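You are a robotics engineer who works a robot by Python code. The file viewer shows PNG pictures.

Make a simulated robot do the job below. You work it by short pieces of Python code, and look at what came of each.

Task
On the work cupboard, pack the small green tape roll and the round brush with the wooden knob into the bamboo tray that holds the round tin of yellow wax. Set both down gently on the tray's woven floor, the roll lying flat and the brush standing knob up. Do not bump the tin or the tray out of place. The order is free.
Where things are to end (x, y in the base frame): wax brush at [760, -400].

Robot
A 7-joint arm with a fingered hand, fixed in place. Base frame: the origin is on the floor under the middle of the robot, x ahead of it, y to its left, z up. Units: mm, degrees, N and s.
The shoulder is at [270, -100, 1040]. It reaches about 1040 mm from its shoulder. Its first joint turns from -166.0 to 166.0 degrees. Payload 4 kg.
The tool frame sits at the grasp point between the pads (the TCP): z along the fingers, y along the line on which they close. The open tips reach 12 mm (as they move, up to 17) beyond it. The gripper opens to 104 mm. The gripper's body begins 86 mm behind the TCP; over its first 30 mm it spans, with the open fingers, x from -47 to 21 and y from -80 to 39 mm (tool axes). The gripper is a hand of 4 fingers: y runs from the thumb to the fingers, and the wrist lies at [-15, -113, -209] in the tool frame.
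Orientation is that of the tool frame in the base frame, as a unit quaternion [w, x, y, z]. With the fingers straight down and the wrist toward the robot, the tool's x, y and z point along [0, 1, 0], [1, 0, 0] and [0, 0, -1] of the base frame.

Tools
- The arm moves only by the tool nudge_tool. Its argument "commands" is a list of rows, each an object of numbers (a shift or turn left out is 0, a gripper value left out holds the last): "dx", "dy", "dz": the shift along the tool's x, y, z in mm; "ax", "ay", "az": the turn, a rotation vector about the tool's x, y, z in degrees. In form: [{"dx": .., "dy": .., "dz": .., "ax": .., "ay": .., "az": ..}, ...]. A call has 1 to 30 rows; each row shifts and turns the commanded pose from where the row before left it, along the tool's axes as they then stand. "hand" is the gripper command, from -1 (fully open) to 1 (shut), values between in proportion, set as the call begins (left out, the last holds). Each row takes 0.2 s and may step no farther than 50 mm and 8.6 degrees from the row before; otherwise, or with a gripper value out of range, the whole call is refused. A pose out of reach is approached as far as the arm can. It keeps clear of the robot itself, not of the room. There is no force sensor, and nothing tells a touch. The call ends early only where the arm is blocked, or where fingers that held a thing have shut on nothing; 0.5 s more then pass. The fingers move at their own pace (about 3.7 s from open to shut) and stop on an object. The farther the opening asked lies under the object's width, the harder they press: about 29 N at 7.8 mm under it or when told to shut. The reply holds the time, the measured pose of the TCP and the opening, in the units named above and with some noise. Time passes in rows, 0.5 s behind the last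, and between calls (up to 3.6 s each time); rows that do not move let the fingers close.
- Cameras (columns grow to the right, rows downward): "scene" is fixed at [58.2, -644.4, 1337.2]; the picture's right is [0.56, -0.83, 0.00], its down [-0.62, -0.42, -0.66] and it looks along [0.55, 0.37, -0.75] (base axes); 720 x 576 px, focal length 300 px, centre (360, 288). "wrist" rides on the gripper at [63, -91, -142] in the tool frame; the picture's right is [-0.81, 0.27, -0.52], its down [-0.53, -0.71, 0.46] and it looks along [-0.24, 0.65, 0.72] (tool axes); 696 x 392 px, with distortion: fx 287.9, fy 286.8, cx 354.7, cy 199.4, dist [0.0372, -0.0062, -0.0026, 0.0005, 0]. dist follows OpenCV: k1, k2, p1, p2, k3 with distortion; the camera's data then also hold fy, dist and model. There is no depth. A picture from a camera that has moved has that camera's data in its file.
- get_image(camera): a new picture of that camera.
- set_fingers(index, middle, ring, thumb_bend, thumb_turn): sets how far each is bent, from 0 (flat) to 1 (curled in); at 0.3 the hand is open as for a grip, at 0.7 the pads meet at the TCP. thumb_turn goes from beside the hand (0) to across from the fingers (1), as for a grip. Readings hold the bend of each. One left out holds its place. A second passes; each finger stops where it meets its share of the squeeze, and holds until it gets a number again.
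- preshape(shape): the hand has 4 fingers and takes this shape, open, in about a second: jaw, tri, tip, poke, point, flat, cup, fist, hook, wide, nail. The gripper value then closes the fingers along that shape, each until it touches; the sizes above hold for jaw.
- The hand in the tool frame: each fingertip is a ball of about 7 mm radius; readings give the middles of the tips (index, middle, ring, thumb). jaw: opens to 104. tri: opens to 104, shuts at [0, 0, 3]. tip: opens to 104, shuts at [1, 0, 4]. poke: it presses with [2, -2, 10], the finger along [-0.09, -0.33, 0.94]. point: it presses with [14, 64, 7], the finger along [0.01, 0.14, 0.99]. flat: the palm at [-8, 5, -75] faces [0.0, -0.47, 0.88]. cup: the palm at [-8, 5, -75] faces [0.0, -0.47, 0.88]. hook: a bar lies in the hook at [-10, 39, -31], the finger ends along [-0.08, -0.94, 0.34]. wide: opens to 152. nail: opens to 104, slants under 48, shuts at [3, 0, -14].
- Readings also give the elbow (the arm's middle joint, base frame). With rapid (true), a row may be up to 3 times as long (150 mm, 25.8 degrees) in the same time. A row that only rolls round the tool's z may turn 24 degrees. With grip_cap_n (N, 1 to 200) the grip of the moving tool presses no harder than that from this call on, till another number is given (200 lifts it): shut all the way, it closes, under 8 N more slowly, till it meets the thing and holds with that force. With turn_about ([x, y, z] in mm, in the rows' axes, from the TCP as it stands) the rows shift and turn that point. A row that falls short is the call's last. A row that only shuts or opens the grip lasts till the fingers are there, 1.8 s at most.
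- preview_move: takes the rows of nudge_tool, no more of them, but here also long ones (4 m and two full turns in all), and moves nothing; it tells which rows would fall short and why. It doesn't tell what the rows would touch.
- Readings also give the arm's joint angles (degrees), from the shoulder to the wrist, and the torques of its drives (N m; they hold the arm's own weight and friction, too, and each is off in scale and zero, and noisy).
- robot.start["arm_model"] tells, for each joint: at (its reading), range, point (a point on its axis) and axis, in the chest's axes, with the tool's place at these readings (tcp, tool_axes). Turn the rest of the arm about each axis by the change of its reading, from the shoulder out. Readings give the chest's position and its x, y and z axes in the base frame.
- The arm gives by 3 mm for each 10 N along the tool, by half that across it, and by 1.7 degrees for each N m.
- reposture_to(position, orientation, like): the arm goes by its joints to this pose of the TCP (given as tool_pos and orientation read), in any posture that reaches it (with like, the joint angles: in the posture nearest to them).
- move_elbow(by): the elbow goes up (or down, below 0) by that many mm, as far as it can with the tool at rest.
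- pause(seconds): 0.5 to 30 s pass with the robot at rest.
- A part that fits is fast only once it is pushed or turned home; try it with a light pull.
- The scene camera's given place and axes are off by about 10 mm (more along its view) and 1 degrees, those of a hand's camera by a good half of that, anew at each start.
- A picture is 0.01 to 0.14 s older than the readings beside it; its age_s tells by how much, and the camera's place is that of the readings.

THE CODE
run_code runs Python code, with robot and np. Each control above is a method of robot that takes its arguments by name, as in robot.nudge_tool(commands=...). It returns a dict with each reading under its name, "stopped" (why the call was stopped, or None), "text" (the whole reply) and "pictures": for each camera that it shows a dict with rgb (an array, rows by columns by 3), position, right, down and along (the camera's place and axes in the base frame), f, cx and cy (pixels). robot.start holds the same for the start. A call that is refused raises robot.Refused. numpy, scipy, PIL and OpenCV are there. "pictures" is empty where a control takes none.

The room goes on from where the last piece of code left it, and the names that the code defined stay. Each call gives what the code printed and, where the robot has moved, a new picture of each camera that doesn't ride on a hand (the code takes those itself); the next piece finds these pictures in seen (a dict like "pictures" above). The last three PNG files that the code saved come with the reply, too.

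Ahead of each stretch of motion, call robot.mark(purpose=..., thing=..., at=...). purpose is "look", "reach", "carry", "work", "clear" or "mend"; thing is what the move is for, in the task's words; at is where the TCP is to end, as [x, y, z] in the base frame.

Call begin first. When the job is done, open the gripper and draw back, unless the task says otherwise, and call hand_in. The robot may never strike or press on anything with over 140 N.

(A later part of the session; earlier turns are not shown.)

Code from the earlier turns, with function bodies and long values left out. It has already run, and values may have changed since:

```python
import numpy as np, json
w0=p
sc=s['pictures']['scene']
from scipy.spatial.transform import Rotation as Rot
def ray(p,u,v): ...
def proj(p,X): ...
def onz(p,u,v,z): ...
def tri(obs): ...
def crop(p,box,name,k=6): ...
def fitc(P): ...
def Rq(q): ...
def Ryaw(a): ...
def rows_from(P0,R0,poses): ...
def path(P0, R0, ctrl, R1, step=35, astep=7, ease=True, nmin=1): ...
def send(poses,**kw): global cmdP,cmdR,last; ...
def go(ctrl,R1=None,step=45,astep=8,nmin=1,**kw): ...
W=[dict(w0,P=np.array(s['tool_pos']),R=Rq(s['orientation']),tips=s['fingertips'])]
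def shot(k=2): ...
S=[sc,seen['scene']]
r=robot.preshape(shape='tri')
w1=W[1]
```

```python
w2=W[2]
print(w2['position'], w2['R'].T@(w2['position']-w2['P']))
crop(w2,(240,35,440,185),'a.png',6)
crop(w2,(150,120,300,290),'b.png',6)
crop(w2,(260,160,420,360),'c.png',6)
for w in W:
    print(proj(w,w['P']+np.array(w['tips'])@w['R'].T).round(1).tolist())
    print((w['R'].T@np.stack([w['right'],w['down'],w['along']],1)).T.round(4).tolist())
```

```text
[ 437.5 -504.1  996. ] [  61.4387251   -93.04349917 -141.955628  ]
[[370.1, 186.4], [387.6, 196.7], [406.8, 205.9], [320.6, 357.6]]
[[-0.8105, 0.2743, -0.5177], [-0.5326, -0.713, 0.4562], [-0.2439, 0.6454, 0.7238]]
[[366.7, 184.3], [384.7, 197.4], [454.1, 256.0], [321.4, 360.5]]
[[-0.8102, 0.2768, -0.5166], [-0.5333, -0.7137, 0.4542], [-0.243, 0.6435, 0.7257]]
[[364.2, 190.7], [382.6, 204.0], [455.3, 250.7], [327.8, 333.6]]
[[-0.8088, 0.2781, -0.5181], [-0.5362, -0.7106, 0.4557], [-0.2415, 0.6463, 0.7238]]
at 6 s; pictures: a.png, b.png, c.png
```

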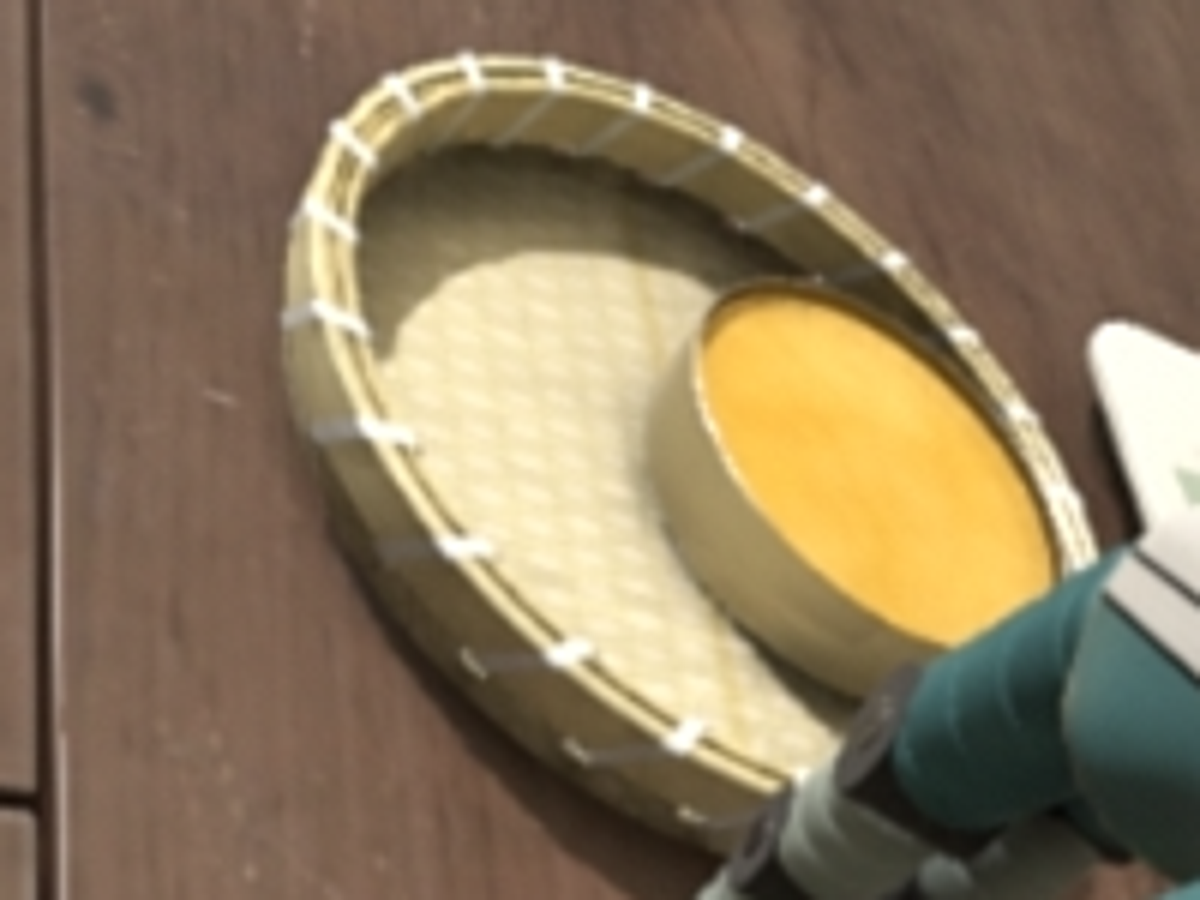

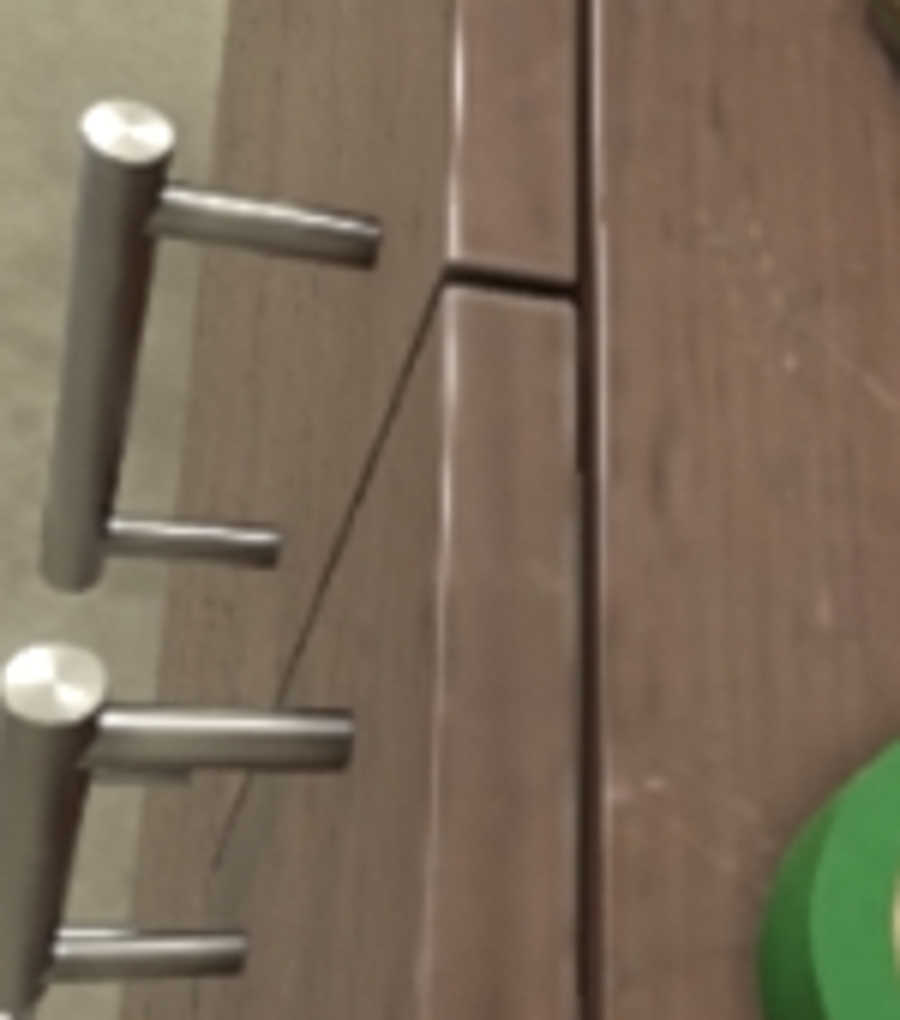

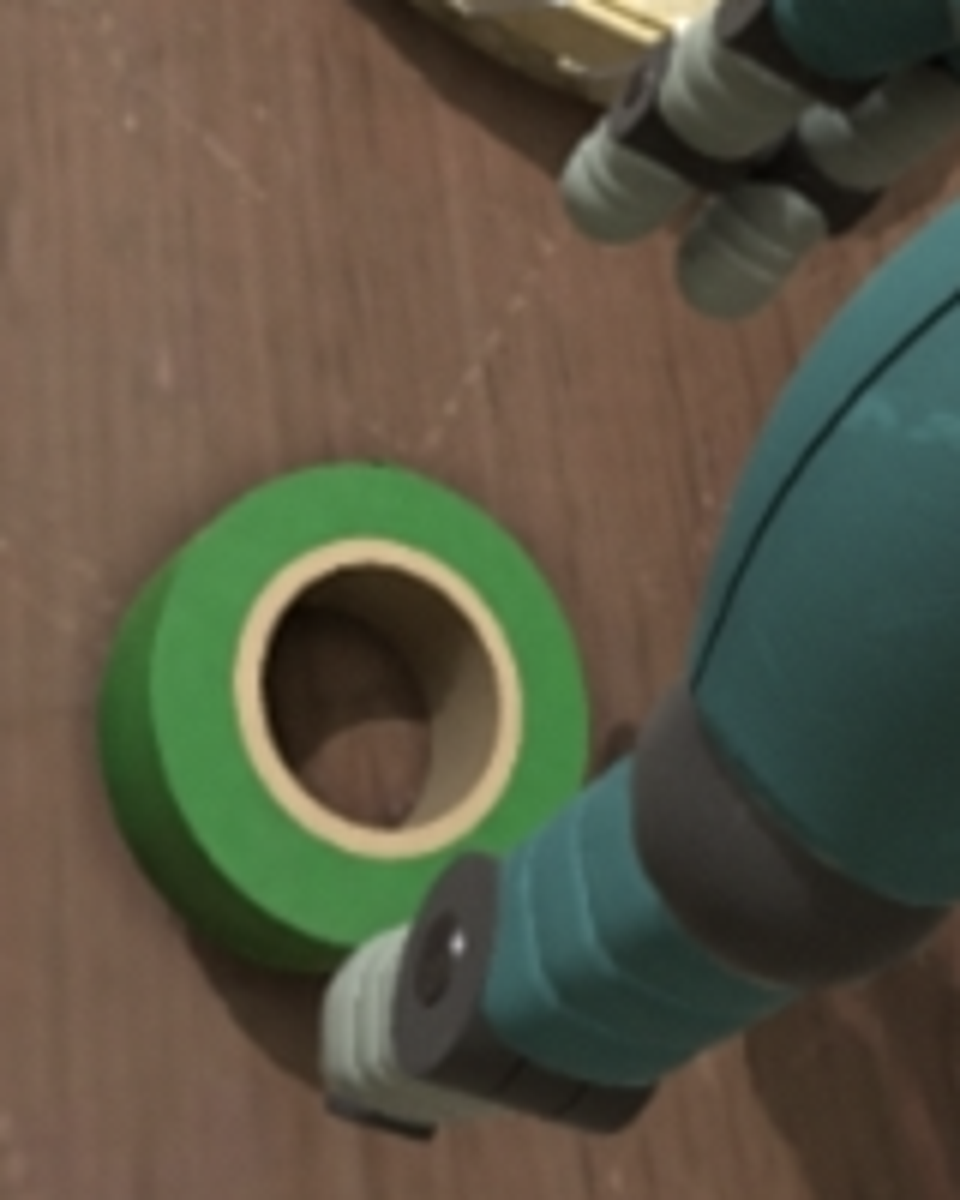

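```python
from scipy.optimize import least_squares
def C(x0,y0,k=6): return lambda u,v:(x0+u/k-0.5,y0+v/k-0.5)
a1=C(220,50);b1=C(170,150);a2=C(240,35);b2=C(150,120);c2=C(260,160);a0=C(300,40);b0=C(420,250);sa=C(380,180);sb=C(460,340)
OBS={}
T1=[(637,626),(546,581),(457,520),(380,445),(322,362),(295,282),(292,208),(316,150),(358,107),(417,86),(485,84),(560,99),(633,129),(703,172),(768,222)]
T2=[(683,737),(567,653),(462,545),(382,430),(335,317),(330,220),(352,143),(402,93),(471,71),(553,73),(641,97),(730,139),(816,195),(893,261),(961,335)]
for i,(p,q) in enumerate(zip(T1,T2)): OBS[f'rim{i}']={1:a1(*p),2:a2(*q)}
OBS['T_knot']={'s':sa(57,321),0:a0(68,210),1:a1(82,195),2:a2(97,97)}
OBS['T_sp1']={1:a1(243,429),2:a2(222,399)}
OBS['T_sp2']={1:b1(671,185),2:b2(790,361)}
OBS['T_sp3']={1:b1(741,350),2:b2(824,612)}
OBS['T_sp4']={1:b1(672,484),2:b2(655,783)}
OBS['gapi']={'s':sa(128,555),0:a0(180,532),1:b1(523,171),2:b2(585,293)}
OBS['gapo']={'s':sa(86,560),0:a0(137,531),1:b1(438,179),2:b2(446,274)}
OBS['h1']={1:b1(147,106),2:b2(128,130)}
OBS['h2']={'s':sa(20,720),0:a0(40,712),1:b1(252,497),2:b2(54,683)}
OBS['tape']={'s':sa(335,676),0:a0(414,722),1:b1(934,521),2:c2(378,695)}
OBS['button']={'s':sa(698,334),0:a0(646,412),1:a1(1080,490)}
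OBS['T_stain']={'s':sb(640,768),0:b0(268,400)}
OBS['T_speck']={'s':sb(489,614),0:b0(177,297)}
TIPS=[(2,0,c2(612,190)),(2,1,c2(725,268)),(2,3,c2(398,1040))]
def adj(p,dt,dr):
    q=dict(p); M=Rot.from_rotvec(np.radians(dr)).as_matrix()
    q['position']=p['position']+dt
    for k in('right','down','along'): q[k]=M@p[k]
    return q
def BA(verbose=True):
    names=list(OBS); n=len(W)
    def cams(x):
        c={'s':adj(sc,x[0:3],x[3:6])}; c0={}
        for i,w in enumerate(W):
            c0[i]=adj(w,w['R']@x[6:9],w['R']@x[9:12]); e=x[14+6*i:20+6*i]; c[i]=adj(c0[i],e[:3],e[3:])
        return c,c0
    x0=np.r_[np.zeros(12),770,800,np.zeros(6*n)]; c,_=cams(x0)
    x0=np.r_[x0,np.concatenate([tri([(c[k],*uv) for k,uv in OBS[m].items()])[0] for m in names])]
    def f(x):
        c,c0=cams(x); X=x[14+6*n:].reshape(-1,3); r=[x[0:3]/8,x[3:6]/0.7,x[6:9]/4,x[9:12]/0.4]
        e=x[14:14+6*n].reshape(n,6); r+=[(e[:,:3]/1.0).ravel(),(e[:,3:]/0.12).ravel()]
        for k in c:
            idx=[j for j,m in enumerate(names) if k in OBS[m]]
            if idx: r.append(((proj(c[k],X[idx])-np.array([OBS[names[j]][k] for j in idx]))/0.5).ravel())
        r.append([(X[j,2]-x[12])/0.3 for j,m in enumerate(names) if m.startswith('T_')])
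        r.append([(X[j,2]-x[13])/0.7 for j,m in enumerate(names) if m.startswith('rim')])
        for i,t,uv in TIPS:
            w=W[i]; P=w['position']-w['R']@np.array([62.6,-91,-142]); r.append((proj(c0[i],P+w['R']@np.array(w['tips'][t]))[0]-uv)/1.5)
        return np.concatenate(r)
    o=least_squares(f,x0,loss='soft_l1',f_scale=2); x=o.x
    sd=np.sqrt(np.diag(np.linalg.inv(o.jac.T@o.jac)))
    X=dict(zip(names,x[14+6*n:].reshape(-1,3)))
    print('cost',o.cost,'scene',x[:6].round(2),'wrist',x[6:12].round(2),'table,rim',x[12:14].round(1),sd[12:14].round(1))
    print(x[14:14+6*n].reshape(n,6).round(2))
    if verbose:
        for m in names:
            if not m.startswith('rim'): print(m,X[m].round(1))
    print('rim',fitc([X[m] for m in names if m.startswith('rim')]))
    return cams(x)[0],X,x
CC,X,xx=BA()
zt=xx[12]
ztop=X['tape'][2]
print('tape top',fitc([onz(CC[2],*c2(u,v),ztop) for u,v in [(360,461),(470,500),(555,600),(588,720),(260,487),(180,560),(152,680),(175,790),(250,900),(340,942)]]))
for z in (zt-2,zt,zt+2): print('tape bot',z,fitc([onz(CC[2],*c2(u,v),z) for u,v in [(125,615),(100,700),(110,790),(160,890),(230,952),(300,972)]]))
tin2=[(775,281),(715,305),(695,370),(720,450),(790,550),(870,615),(940,645),(1055,545),(1000,435),(920,345),(850,298)]
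tin1=[(650,213),(595,240),(575,300),(605,375),(680,450),(800,500),(860,483),(880,430),(845,340),(780,268),(710,226)]
for z in (790,795,800,805): print('tin',z,fitc([onz(CC[2],*a2(u,v),z) for u,v in tin2]),fitc([onz(CC[1],*a1(u,v),z) for u,v in tin1]))
for z in (zt,zt+3,zt+6,zt+9): print('tinbot',z,fitc([onz(CC[2],*a2(u,v),z) for u,v in [(645,440),(660,510),(700,585),(760,645),(850,697)]]),fitc([onz(CC[1],*a1(u,v),z) for u,v in [(545,360),(565,420),(615,480),(690,530),(770,547),(825,530)]]))
```

```text
cost 9.47009857001752 scene [ 5.79 -3.45 -5.96 -0.26 -0.24 -0.51] wrist [-0.04 -2.8  -0.9  -0.18 -0.65  0.05] table,rim [777.3 802.6] [3.1 3.1]
[[-0.02  0.05  0.24 -0.01 -0.02  0.01]
 [ 0.4  -0.28  0.33 -0.03  0.02  0.04]
 [-0.46  0.28 -0.5   0.   -0.02 -0.03]]
T_knot [ 698.2 -334.3  777.3]
T_sp1 [ 664.8 -395.7  777.2]
T_sp2 [ 595.5 -464.6  777.3]
T_sp3 [ 567.9 -496.1  777.3]
T_sp4 [ 532.  -497.3  777.2]
gapi [ 580.8 -437.8  773.5]
gapo [ 567.2 -425.   773.6]
h1 [ 572.8 -364.5  729.6]
h2 [ 507.1 -430.5  728.6]
tape [ 543.5 -545.7  797.2]
button [ 838.1 -600.1  794.6]
T_stain [ 335.1 -872.3  777.3]
T_speck [ 352.5 -829.6  777.2]
rim (array([ 744.8, -460.1]), np.float64(91.3), np.float64(0.31))
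tape top (array([ 544.6, -545.9]), np.float64(31.1), np.float64(0.24))
tape bot 775.2601504856003 (array([ 547.2, -547.2]), np.float64(32.4), np.float64(0.16))
tape bot 777.2601504856003 (array([ 546.2, -546.8]), np.float64(32.1), np.float64(0.15))
tape bot 779.2601504856003 (array([ 545.2, -546.4]), np.float64(31.8), np.float64(0.15))
tin 790 (array([ 792.3, -480.9]), np.float64(51.3), np.float64(0.84)) (array([ 789.6, -483.8]), np.float64(50.9), np.float64(0.85))
tin 795 (array([ 783.6, -481.4]), np.float64(50.0), np.float64(0.82)) (array([ 782.5, -483.4]), np.float64(50.1), np.float64(0.84))
tin 800 (array([ 775., -482.]), np.float64(48.8), np.float64(0.8)) (array([ 775.4, -483.1]), np.float64(49.2), np.float64(0.82))
tin 805 (array([ 766.3, -482.6]), np.float64(47.5), np.float64(0.78)) (array([ 768.3, -482.7]), np.float64(48.4), np.float64(0.81))
tinbot 777.2601504856003 (array([ 773.8, -482.9]), np.float64(46.5), np.float64(0.29)) (array([ 777.9, -484.2]), np.float64(50.4), np.float64(0.36))
tinbot 780.2601504856003 (array([ 769.1, -483.1]), np.float64(45.8), np.float64(0.29)) (array([ 773.9, -484. ]), np.float64(49.9), np.float64(0.36))
tinbot 783.2601504856003 (array([ 764.5, -483.4]), np.float64(45.2), np.float64(0.28)) (array([ 770. , -483.7]), np.float64(49.5), np.float64(0.36))
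tinbot 786.2601504856003 (array([ 759.8, -483.7]), np.float64(44.6), np.float64(0.28)) (array([ 766. , -483.5]), np.float64(49.0), np.float64(0.35))
at 6 s; pictures: none, as the robot has not moved
```

```python
def est():
    w=W[-1]; return 0.5*(w['position']-w['R']@np.array([62.6,-91,-142]))+0.5*w['P']
print(est()); cmdP=est()
robot.mark(purpose='reach',thing='small green tape roll',at=[544,-546,793])
go([[544.3,-545.8,830],[544.3,-545.8,793.5]],Ryaw(28),step=20)
shot(); print(est())
crop(W[-1],(270,150,450,360),'c.png',5)
```

```text
[ 542.06263006 -540.72468697  853.88247084]
time: 6.8
tool_pos: [542.7, -545.0, 802.2]
orientation: [-0.008, 0.517, 0.856, -0.016]
width: 83.9
shape: tri
bend: [0.37, 0.38, 0.95, 0.38, 0.97]
fingertips: [[8.6, 49.0, 3.4], [-9.0, 48.9, 4.1], [-24.8, -7.1, -54.8], [2.1, -53.6, 1.8]]
joint angles: [84.5, 44.4, 19.2, 107.3, 34.4, 40.1, -126.3]
joint torques: [0.74, -11.27, -1.52, -1.71, -0.81, -1.6, -0.48]
elbow: [315.4, -420.0, 1316.5]
joints allow a turn about the tool's z of: [40.0, -150.0]
chest position: [271.0, -1.4, 1038.9]
chest axes: [[1.0, 0.0001, -0.0009], [-0.0001, 1.0, 0.0009], [0.0009, -0.0009, 1.0]]
cmd [ 544.3 -545.8  793.5] stopped None
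[ 542.96987359 -545.69746088  802.21238363]
at 7 s; pictures: scene, w3.png, c.png
```

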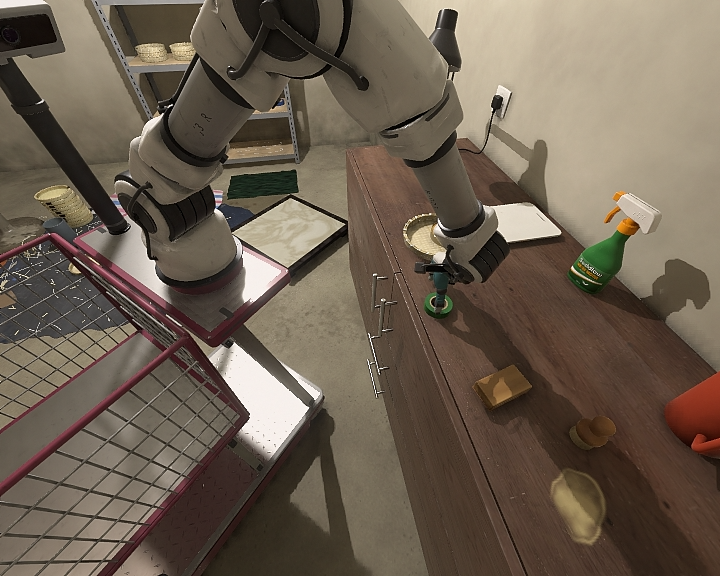

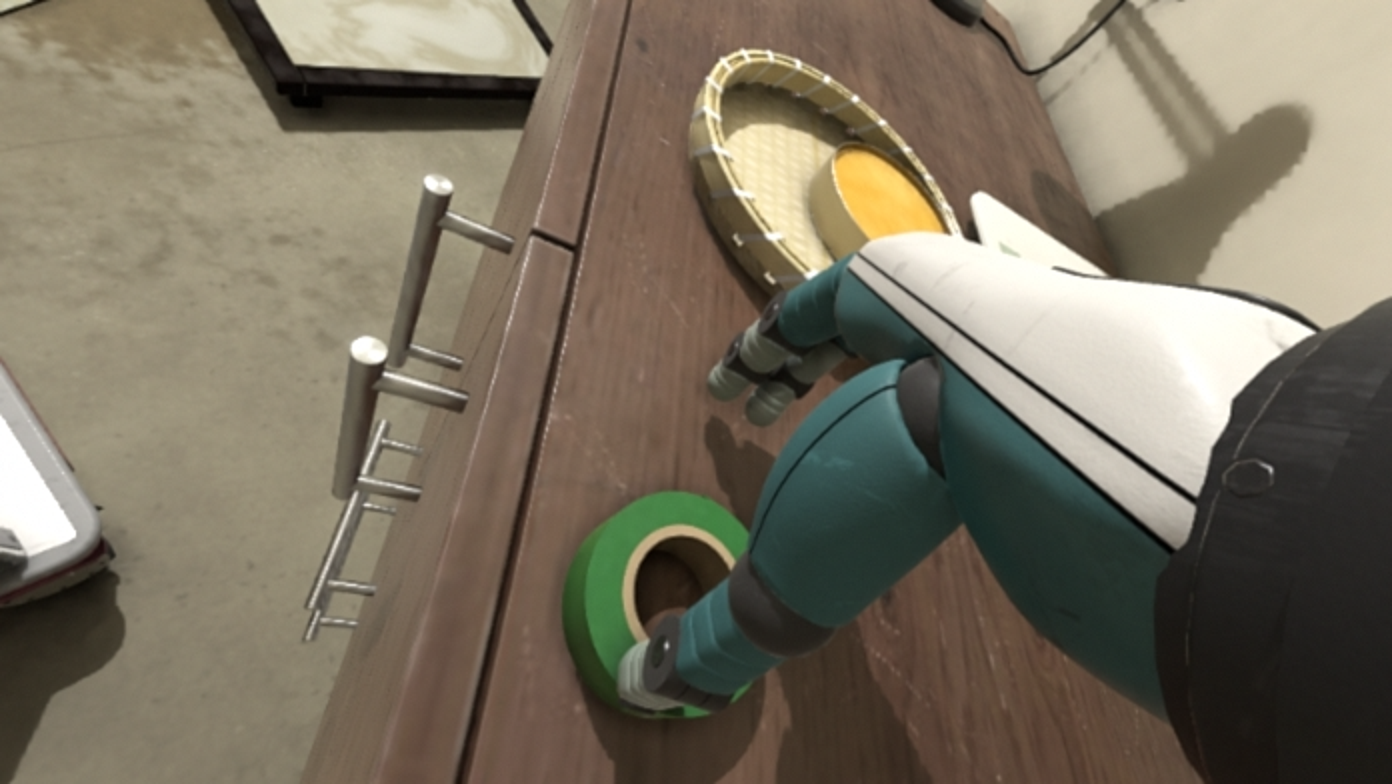

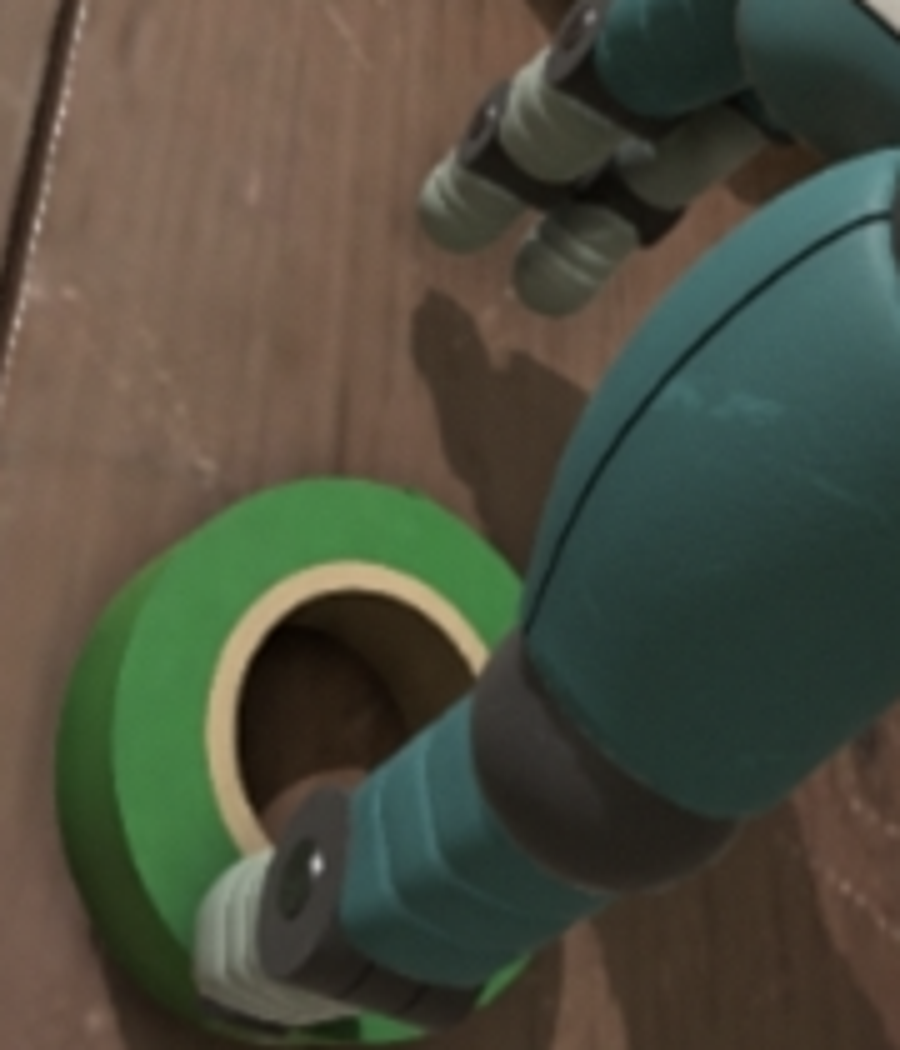

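```python
w3=W[3]
print(w3['age_s'])
p=robot.get_image(camera='wrist')['pictures']['wrist']; print(p['position'],w3['position'],np.abs(p['rgb'].astype(int)-w3['rgb']).mean())
c3=C(270,150,5)
cw=adj(w3,w3['R']@xx[6:9],w3['R']@xx[9:12])
for z in (787,792,797,802):
    print(z,fitc([onz(cw,*c3(u,v),z) for u,v in [(520,585),(430,500),(335,477),(250,497),(165,560),(125,650),(114,750),(135,860),(185,950),(400,1042),(520,965)]]))
print('tips',(w3['P']+np.array(w3['tips'])@w3['R'].T).round(1))
crop(p,(300,10,500,160),'a.png',6)
crop(p,(150,70,330,250),'b.png',6)
crop(seen['scene'],(380,230,500,330),'c.png',8)
print(onz(CC['s'],*sa(335,676),797))
print(rows_from(np.array([542.06,-540.7,853.9]),Ryaw(15),path(np.array([542.06,-540.7,853.9]),Ryaw(15),[[544.3,-545.8,830],[544.3,-545.8,793.5]],Ryaw(28),20,8)))
```

```text
0.039
[ 437.9 -530.6  947.2] [ 437.9 -530.6  947.2] 7.111097671827352
787 (array([ 525.9, -565.5]), np.float64(32.9), np.float64(0.27))
792 (array([ 523.1, -564.4]), np.float64(31.9), np.float64(0.26))
797 (array([ 520.3, -563.4]), np.float64(30.9), np.float64(0.25))
802 (array([ 517.4, -562.4]), np.float64(29.9), np.float64(0.24))
tips [[ 581.9 -514.7  797. ]
 [ 590.  -530.3  796.4]
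 [ 549.6 -569.2  857.3]
 [ 494.3 -568.1  802.3]]
[ 544.64794002 -545.71869892  797.        ]
[{'dx': -2.225082115007058, 'dy': 0.3409557826246329, 'dz': 11.557049281028867, 'ax': 0.0, 'ay': 0.0, 'az': -2.51875}, {'dx': -2.1733000914953924, 'dy': 0.23583054117201563, 'dz': 18.48112780397764, 'ax': 0.0, 'ay': 0.0, 'az': -3.9812500000000006}, {'dx': -0.9787805569263739, 'dy': 0.03780342586332702, 'dz': 18.586564426366404, 'ax': 0.0, 'ay': 0.0, 'az': -3.981250000000001}, {'dx': -0.1535474793952243, 'dy': -0.004743380428886939, 'dz': 11.77525848862706, 'ax': 0.0, 'ay': 0.0, 'az': -2.518750000000001}]
at 7 s; pictures: a.png, b.png, c.png
```

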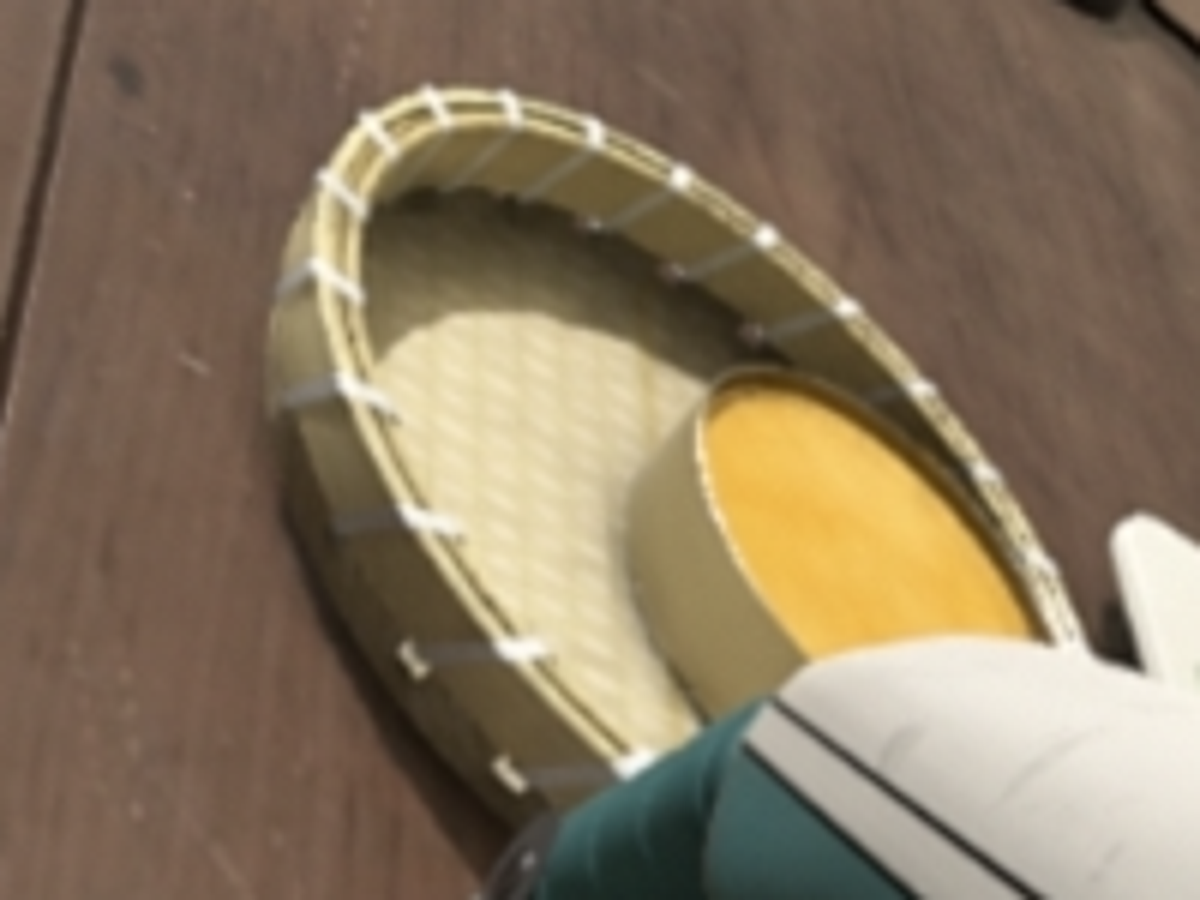

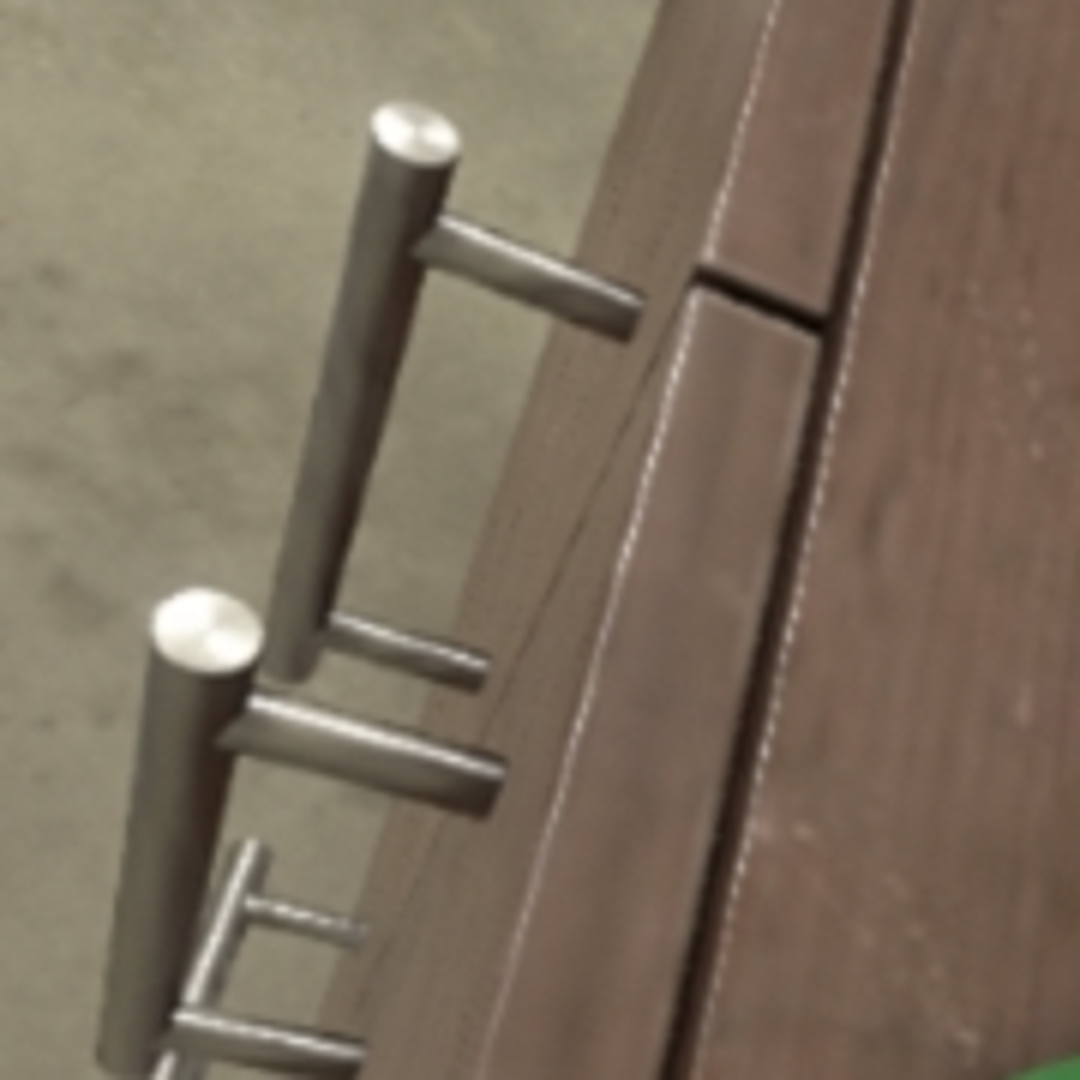

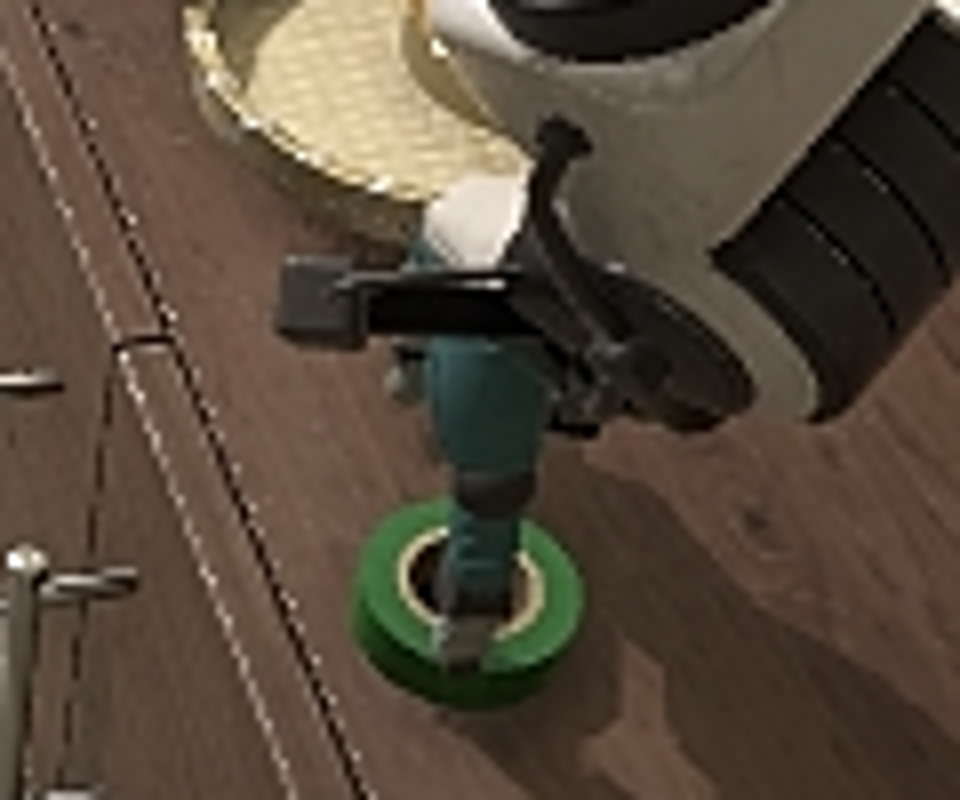

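```python
robot.mark(purpose='mend',thing='small green tape roll',at=[521,-564,815])
R28=Ryaw(28)
poses=[(np.array([544.3,-545.8,805.]),R28),(np.array([543,-546.8,816.]),R28),(np.array([535,-553,820.]),Ryaw(30)),(np.array([525.5,-560.3,818.]),Ryaw(33)),(np.array([521,-563.7,815.]),Ryaw(35))]
send(poses)
shot(); print(est())
crop(W[-1],(270,150,450,360),'c.png',5)
```

```text
time: 8.3
tool_pos: [516.7, -563.8, 813.9]
orientation: [0.0, 0.461, 0.887, 0.0]
width: 84.2
shape: tri
bend: [0.37, 0.38, 0.95, 0.38, 0.99]
fingertips: [[8.6, 49.0, 3.4], [-9.0, 48.9, 4.1], [-24.8, -7.1, -54.8], [0.2, -49.7, 3.4]]
joint angles: [87.0, 45.5, 18.9, 102.8, 29.4, 49.0, -129.9]
joint torques: [-0.64, -24.32, 3.28, -5.94, 0.38, 0.53, 0.02]
elbow: [301.5, -429.4, 1307.5]
joints allow a turn about the tool's z of: [50.0, -130.0]
chest position: [271.0, -2.5, 1037.8]
chest axes: [[1.0, 0.0001, -0.0014], [-0.0001, 1.0, 0.0023], [0.0014, -0.0023, 1.0]]
cmd [ 521.  -563.7  815. ] stopped None
[ 517.62370823 -564.66891713  813.8       ]
at 8 s; pictures: scene, w4.png, c.png
```

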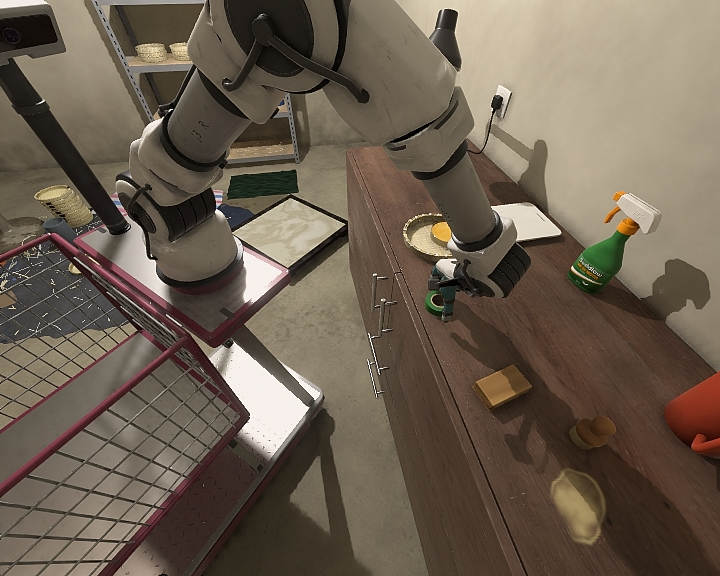

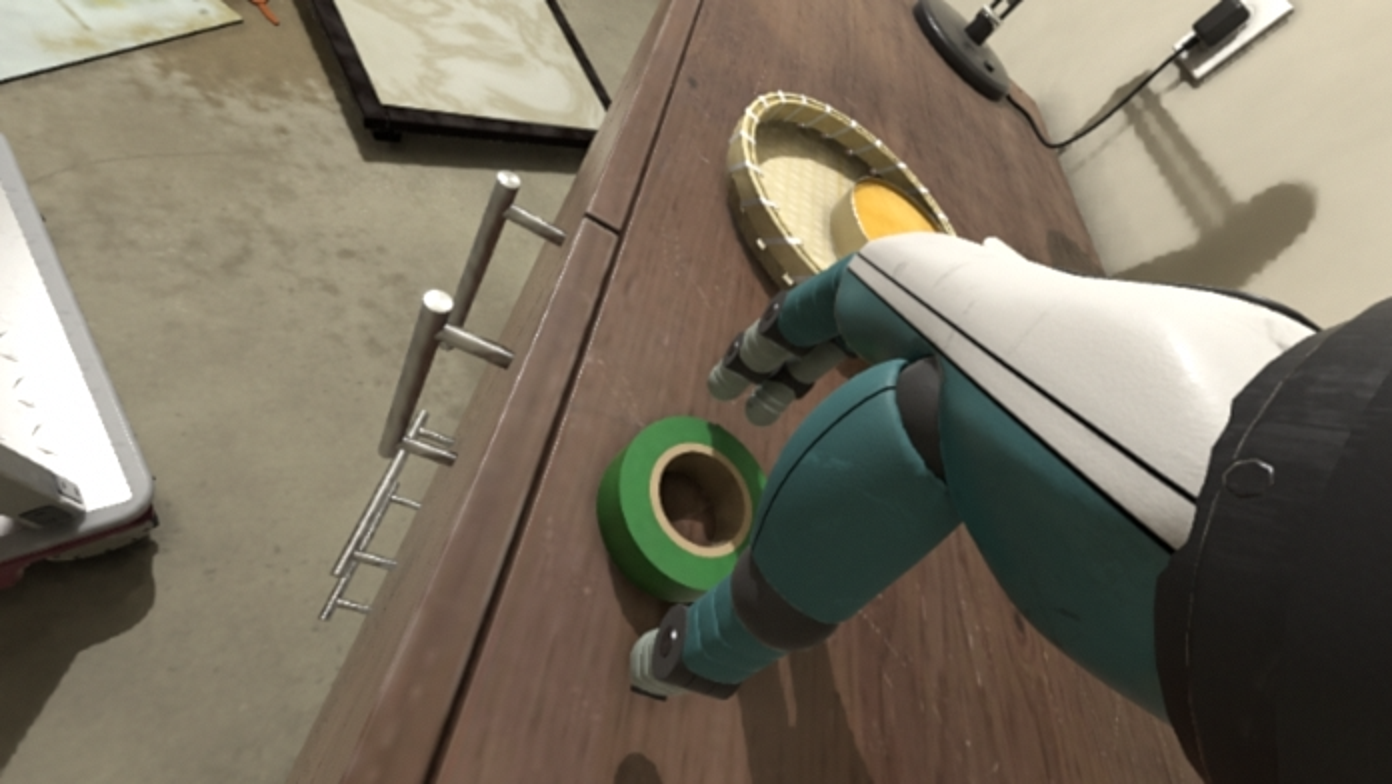

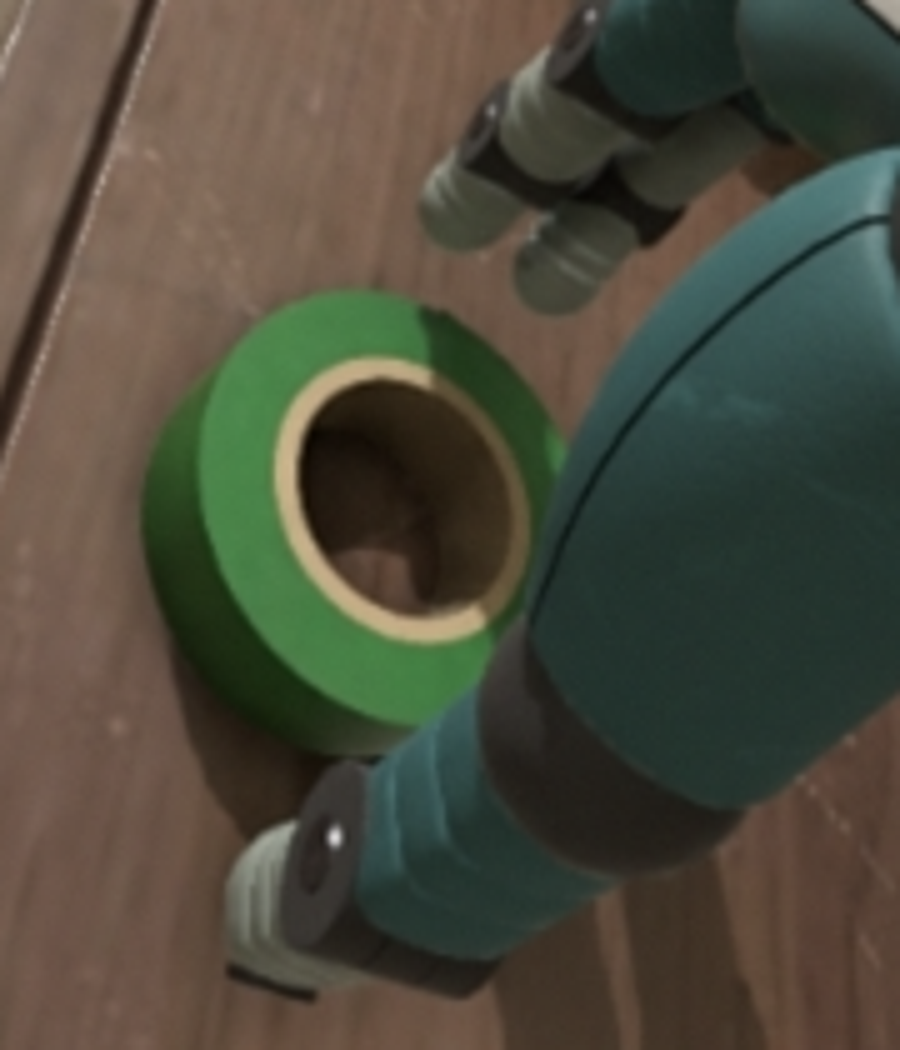

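```python
a3=C(300,10);b3=C(150,70);f2=C(0,0,2)
T3=[None,(637,765),(522,650),(428,519),(365,394),(335,280),(342,193),(378,133),(436,105),(510,107),(594,132),(681,178),(766,237),(848,308),(922,388)]
for i,t in enumerate(T3):
    if t: 
        print(i,np.round(proj(cw,X[f'rim{i}'])[0]-a3(*t),1),end=';'); OBS[f'rim{i}'][3]=a3(*t)
OBS['T_knot'][3]=a3(126,77); OBS['T_sp1'][3]=a3(195,366); OBS['T_sp2'][3]=b3(1036,452); OBS['T_sp3'][3]=b3(1023,706); OBS['T_sp4'][3]=b3(803,830)
OBS['gapi'][3]=b3(830,329);OBS['gapo'][3]=b3(699,274);OBS['h1'][3]=b3(415,132);OBS['h2'][3]=b3(207,630)
OBS['h1'][4]=f2(508,180);OBS['h2'][4]=f2(437,302);OBS['gapi'][4]=f2(621,234);OBS['gapo'][4]=f2(586,213.5);OBS['T_sp3'][4]=c3(314,100);OBS['T_sp4'][4]=c3(152,155)
CC,X,xx=BA()
zt=xx[12]; ztop=X['tape'][2]
for z in (ztop-2,ztop,ztop+2):
    print(z,fitc([onz(CC[4],*c3(u,v),z) for u,v in [(560,440),(500,358),(420,303),(350,290),(280,308),(220,365),(200,470),(220,570),(280,665),(350,712),(410,724)]]))
for z in (zt-2,zt,zt+2): print(z,fitc([onz(CC[4],*c3(u,v),z) for u,v in [(165,425),(142,510),(152,590),(200,680),(260,730),(330,756)]]))
```

```text
1 [-18.8 -19.6];2 [-15.5 -22.3];3 [-10.7 -21.8];4 [ -5.3 -20. ];5 [  1.5 -15.2];6 [  6.3 -10.6];7 [10.3 -5.2];8 [12.9 -0.6];9 [14.5  3.1];10 [14.9  6.3];11 [14.8  8.8];12 [14.2 11. ];13 [12.6 12.6];14 [11.1 13.5];cost 1056.4753838543998 scene [ 5.2  -3.03 -3.39 -0.27 -0.12 -0.51] wrist [-0.23 -2.06 -2.2   0.13 -0.35  0.1 ] table,rim [770.3 785.5] [2.7 3.3]
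[[ 0.17  0.16  0.63 -0.01 -0.1   0.1 ]
 [ 0.99 -1.26  0.36 -0.08 -0.03  0.64]
 [ 2.62  0.4  -2.13  0.04  0.3   0.09]
 [-5.84  2.63  3.17 -0.02 -0.12 -1.83]
 [-0.93 -1.2  -1.38  0.03  0.06 -0.15]]
T_knot [ 705.7 -329.7  770.3]
T_sp1 [ 671.4 -392.2  770.3]
T_sp2 [ 600.5 -462.7  770.3]
T_sp3 [ 571.8 -494.4  770.4]
T_sp4 [ 535.3 -495.6  770.4]
gapi [ 582.6 -435.7  770.8]
gapo [ 569.3 -422.8  771.2]
h1 [ 575.4 -360.6  724.7]
h2 [ 507.1 -428.2  726.8]
tape [ 545.6 -544.6  794.4]
button [ 850.3 -599.   785.9]
T_stain [ 337.8 -875.5  770.4]
T_speck [ 355.4 -832.1  770.3]
rim (array([ 766.4, -454.4]), np.float64(94.8), np.float64(0.92))
792.3857800217248 (array([ 529.4, -563.6]), np.float64(31.7), np.float64(0.34))
794.3857800217248 (array([ 527.9, -563.7]), np.float64(31.3), np.float64(0.33))
796.3857800217248 (array([ 526.4, -563.7]), np.float64(30.9), np.float64(0.33))
768.3355298710289 (array([ 532.8, -564. ]), np.float64(32.5), np.float64(0.06))
770.3355298710289 (array([ 531.4, -564. ]), np.float64(32.2), np.float64(0.06))
772.3355298710289 (array([ 530.1, -564.1]), np.float64(31.8), np.float64(0.06))
at 8 s; pictures: none, as the robot has not moved
```

```python
OBS['rim14'].pop(3)
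for i,t in enumerate(T3):
    if t: OBS[f'rim{i-1}'][3]=a3(*t)
CC,X,xx=BA()
zt=xx[12]; ztop=X['tape'][2]
tp4=[(560,440),(500,358),(420,303),(350,290),(280,308),(220,365),(200,470),(220,570),(280,665),(350,712),(410,724)]
for z in (ztop-2,ztop,ztop+2):
    print(z,fitc([onz(CC[4],*c3(u,v),z) for u,v in tp4]))
for z in (zt-2,zt,zt+2): print(z,fitc([onz(CC[4],*c3(u,v),z) for u,v in [(165,425),(142,510),(152,590),(200,680),(260,730),(330,756)]]))
tin3=[(765,367),(720,382),(697,430),(712,510),(755,590),(800,655),(1040,630),(990,540),(920,460),(850,400)]
for z in (795,800,805): print('tin',z,fitc([onz(CC[2],*a2(u,v),z) for u,v in tin2]),fitc([onz(CC[1],*a1(u,v),z) for u,v in tin1]),fitc([onz(CC[3],*a3(u,v),z) for u,v in tin3]))
tc=fitc([X[m] for m in X if m.startswith('rim')])[0]
for z in (zt,zt+3,zt+6,zt+10): 
    print('outer bottom r',round(z-zt),[round(np.linalg.norm(onz(CC[3],*a3(u,v),z)[:2]-tc),1) for u,v in [(290,510),(330,590),(400,690),(460,770),(510,825)]],'hoop lower edge r',[round(np.linalg.norm(onz(CC[3],*a3(u,v),z)[:2]-tc),1) for u,v in [(440,190),(520,200),(590,226),(672,272),(752,335)]])
```

```text
cost 17.91666439380532 scene [ 5.78 -2.71 -5.26 -0.29 -0.26 -0.51] wrist [-0.   -3.27 -0.75 -0.32 -0.65  0.03] table,rim [777.7 803.2] [2.2 2.2]
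[[ 0.01  0.03  0.1  -0.01  0.    0.01]
 [ 0.35 -0.14  0.4  -0.02  0.02  0.04]
 [-0.24  0.61 -0.14  0.01  0.02 -0.07]
 [-0.13 -0.29  0.59  0.02 -0.09  0.08]
 [-0.08 -0.14 -0.93 -0.01  0.02 -0.04]]
T_knot [ 698.7 -333.9  777.6]
T_sp1 [ 665.1 -395.3  777.6]
T_sp2 [ 595.6 -464.3  777.6]
T_sp3 [ 568.  -495.5  777.7]
T_sp4 [ 532.3 -496.9  777.7]
gapi [ 579.7 -437.7  775.6]
gapo [ 567.  -425.   775.2]
h1 [ 572.8 -364.1  730.3]
h2 [ 507.  -430.2  729.9]
tape [ 543.1 -545.1  798.5]
button [ 837.8 -599.6  796.1]
T_stain [ 335.6 -872.1  777.7]
T_speck [ 353.  -829.3  777.6]
rim (array([ 745.5, -459.9]), np.float64(91.6), np.float64(0.24))
796.4771567886247 (array([ 528. , -562.9]), np.float64(31.1), np.float64(0.3))
798.4771567886247 (array([ 526.4, -563. ]), np.float64(30.7), np.float64(0.3))
800.4771567886247 (array([ 524.9, -563.1]), np.float64(30.3), np.float64(0.3))
775.6524599493661 (array([ 529.3, -563.3]), np.float64(31.2), np.float64(0.06))
777.6524599493661 (array([ 527.9, -563.4]), np.float64(30.8), np.float64(0.06))
779.6524599493661 (array([ 526.5, -563.4]), np.float64(30.5), np.float64(0.06))
tin 795 (array([ 785.2, -481.1]), np.float64(50.3), np.float64(0.84)) (array([ 784. , -483.1]), np.float64(50.3), np.float64(0.83)) (array([ 788.6, -478.5]), np.float64(50.1), np.float64(0.66))
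tin 800 (array([ 776.5, -481.7]), np.float64(49.1), np.float64(0.82)) (array([ 776.9, -482.7]), np.float64(49.5), np.float64(0.82)) (array([ 777.1, -480.3]), np.float64(48.4), np.float64(0.63))
tin 805 (array([ 767.8, -482.2]), np.float64(47.8), np.float64(0.8)) (array([ 769.8, -482.4]), np.float64(48.6), np.float64(0.8)) (array([ 765.6, -482. ]), np.float64(46.8), np.float64(0.61))
outer bottom r 0 [np.float64(89.5), np.float64(88.3), np.float64(86.6), np.float64(87.9), np.float64(88.9)] hoop lower edge r [np.float64(99.8), np.float64(104.8), np.float64(108.1), np.float64(111.2), np.float64(112.0)]
outer bottom r 3 [np.float64(92.5), np.float64(91.9), np.float64(90.6), np.float64(91.9), np.float64(92.9)] hoop lower edge r [np.float64(95.8), np.float64(99.5), np.float64(101.9), np.float64(104.2), np.float64(104.7)]
outer bottom r 6 [np.float64(95.6), np.float64(95.4), np.float64(94.6), np.float64(96.0), np.float64(96.9)] hoop lower edge r [np.float64(92.1), np.float64(94.4), np.float64(95.9), np.float64(97.4), np.float64(97.3)]
outer bottom r 10 [np.float64(100.0), np.float64(100.3), np.float64(99.9), np.float64(101.4), np.float64(102.2)] hoop lower edge r [np.float64(87.7), np.float64(88.0), np.float64(88.2), np.float64(88.4), np.float64(87.5)]
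at 8 s; pictures: none, as the robot has not moved
```

```python
cmdP=np.array([518.3,-564.8,813.5])
robot.mark(purpose='reach',thing='small green tape roll',at=[527,-563,792])
go([[527.3,-563,813],[527.3,-563,806],[527.3,-563,792]],Ryaw(38),step=9)
shot(); print(est())
crop(W[-1],(270,150,450,360),'c.png',5)
```

```text
time: 9.4
tool_pos: [527.6, -561.4, 792.4]
orientation: [0.0, 0.438, 0.899, 0.0]
width: 84.2
shape: tri
bend: [0.37, 0.38, 0.95, 0.38, 0.99]
fingertips: [[8.6, 49.0, 3.4], [-9.0, 48.9, 4.1], [-24.8, -7.1, -54.8], [0.2, -49.7, 3.4]]
joint angles: [85.8, 48.4, 18.9, 101.3, 27.9, 48.6, -131.1]
joint torques: [0.22, -24.46, 3.25, -5.37, 0.21, 0.49, 0.01]
elbow: [306.3, -439.1, 1290.8]
joints allow a turn about the tool's z of: [360.0, -130.0]
chest position: [271.0, -2.5, 1037.8]
chest axes: [[1.0, 0.0, -0.0014], [0.0, 1.0, 0.0023], [0.0014, -0.0023, 1.0]]
cmd [ 527.3 -563.   792. ] stopped None
[ 528.22183562 -562.00541046  792.3       ]
at 9 s; pictures: scene, w5.png, c.png
```

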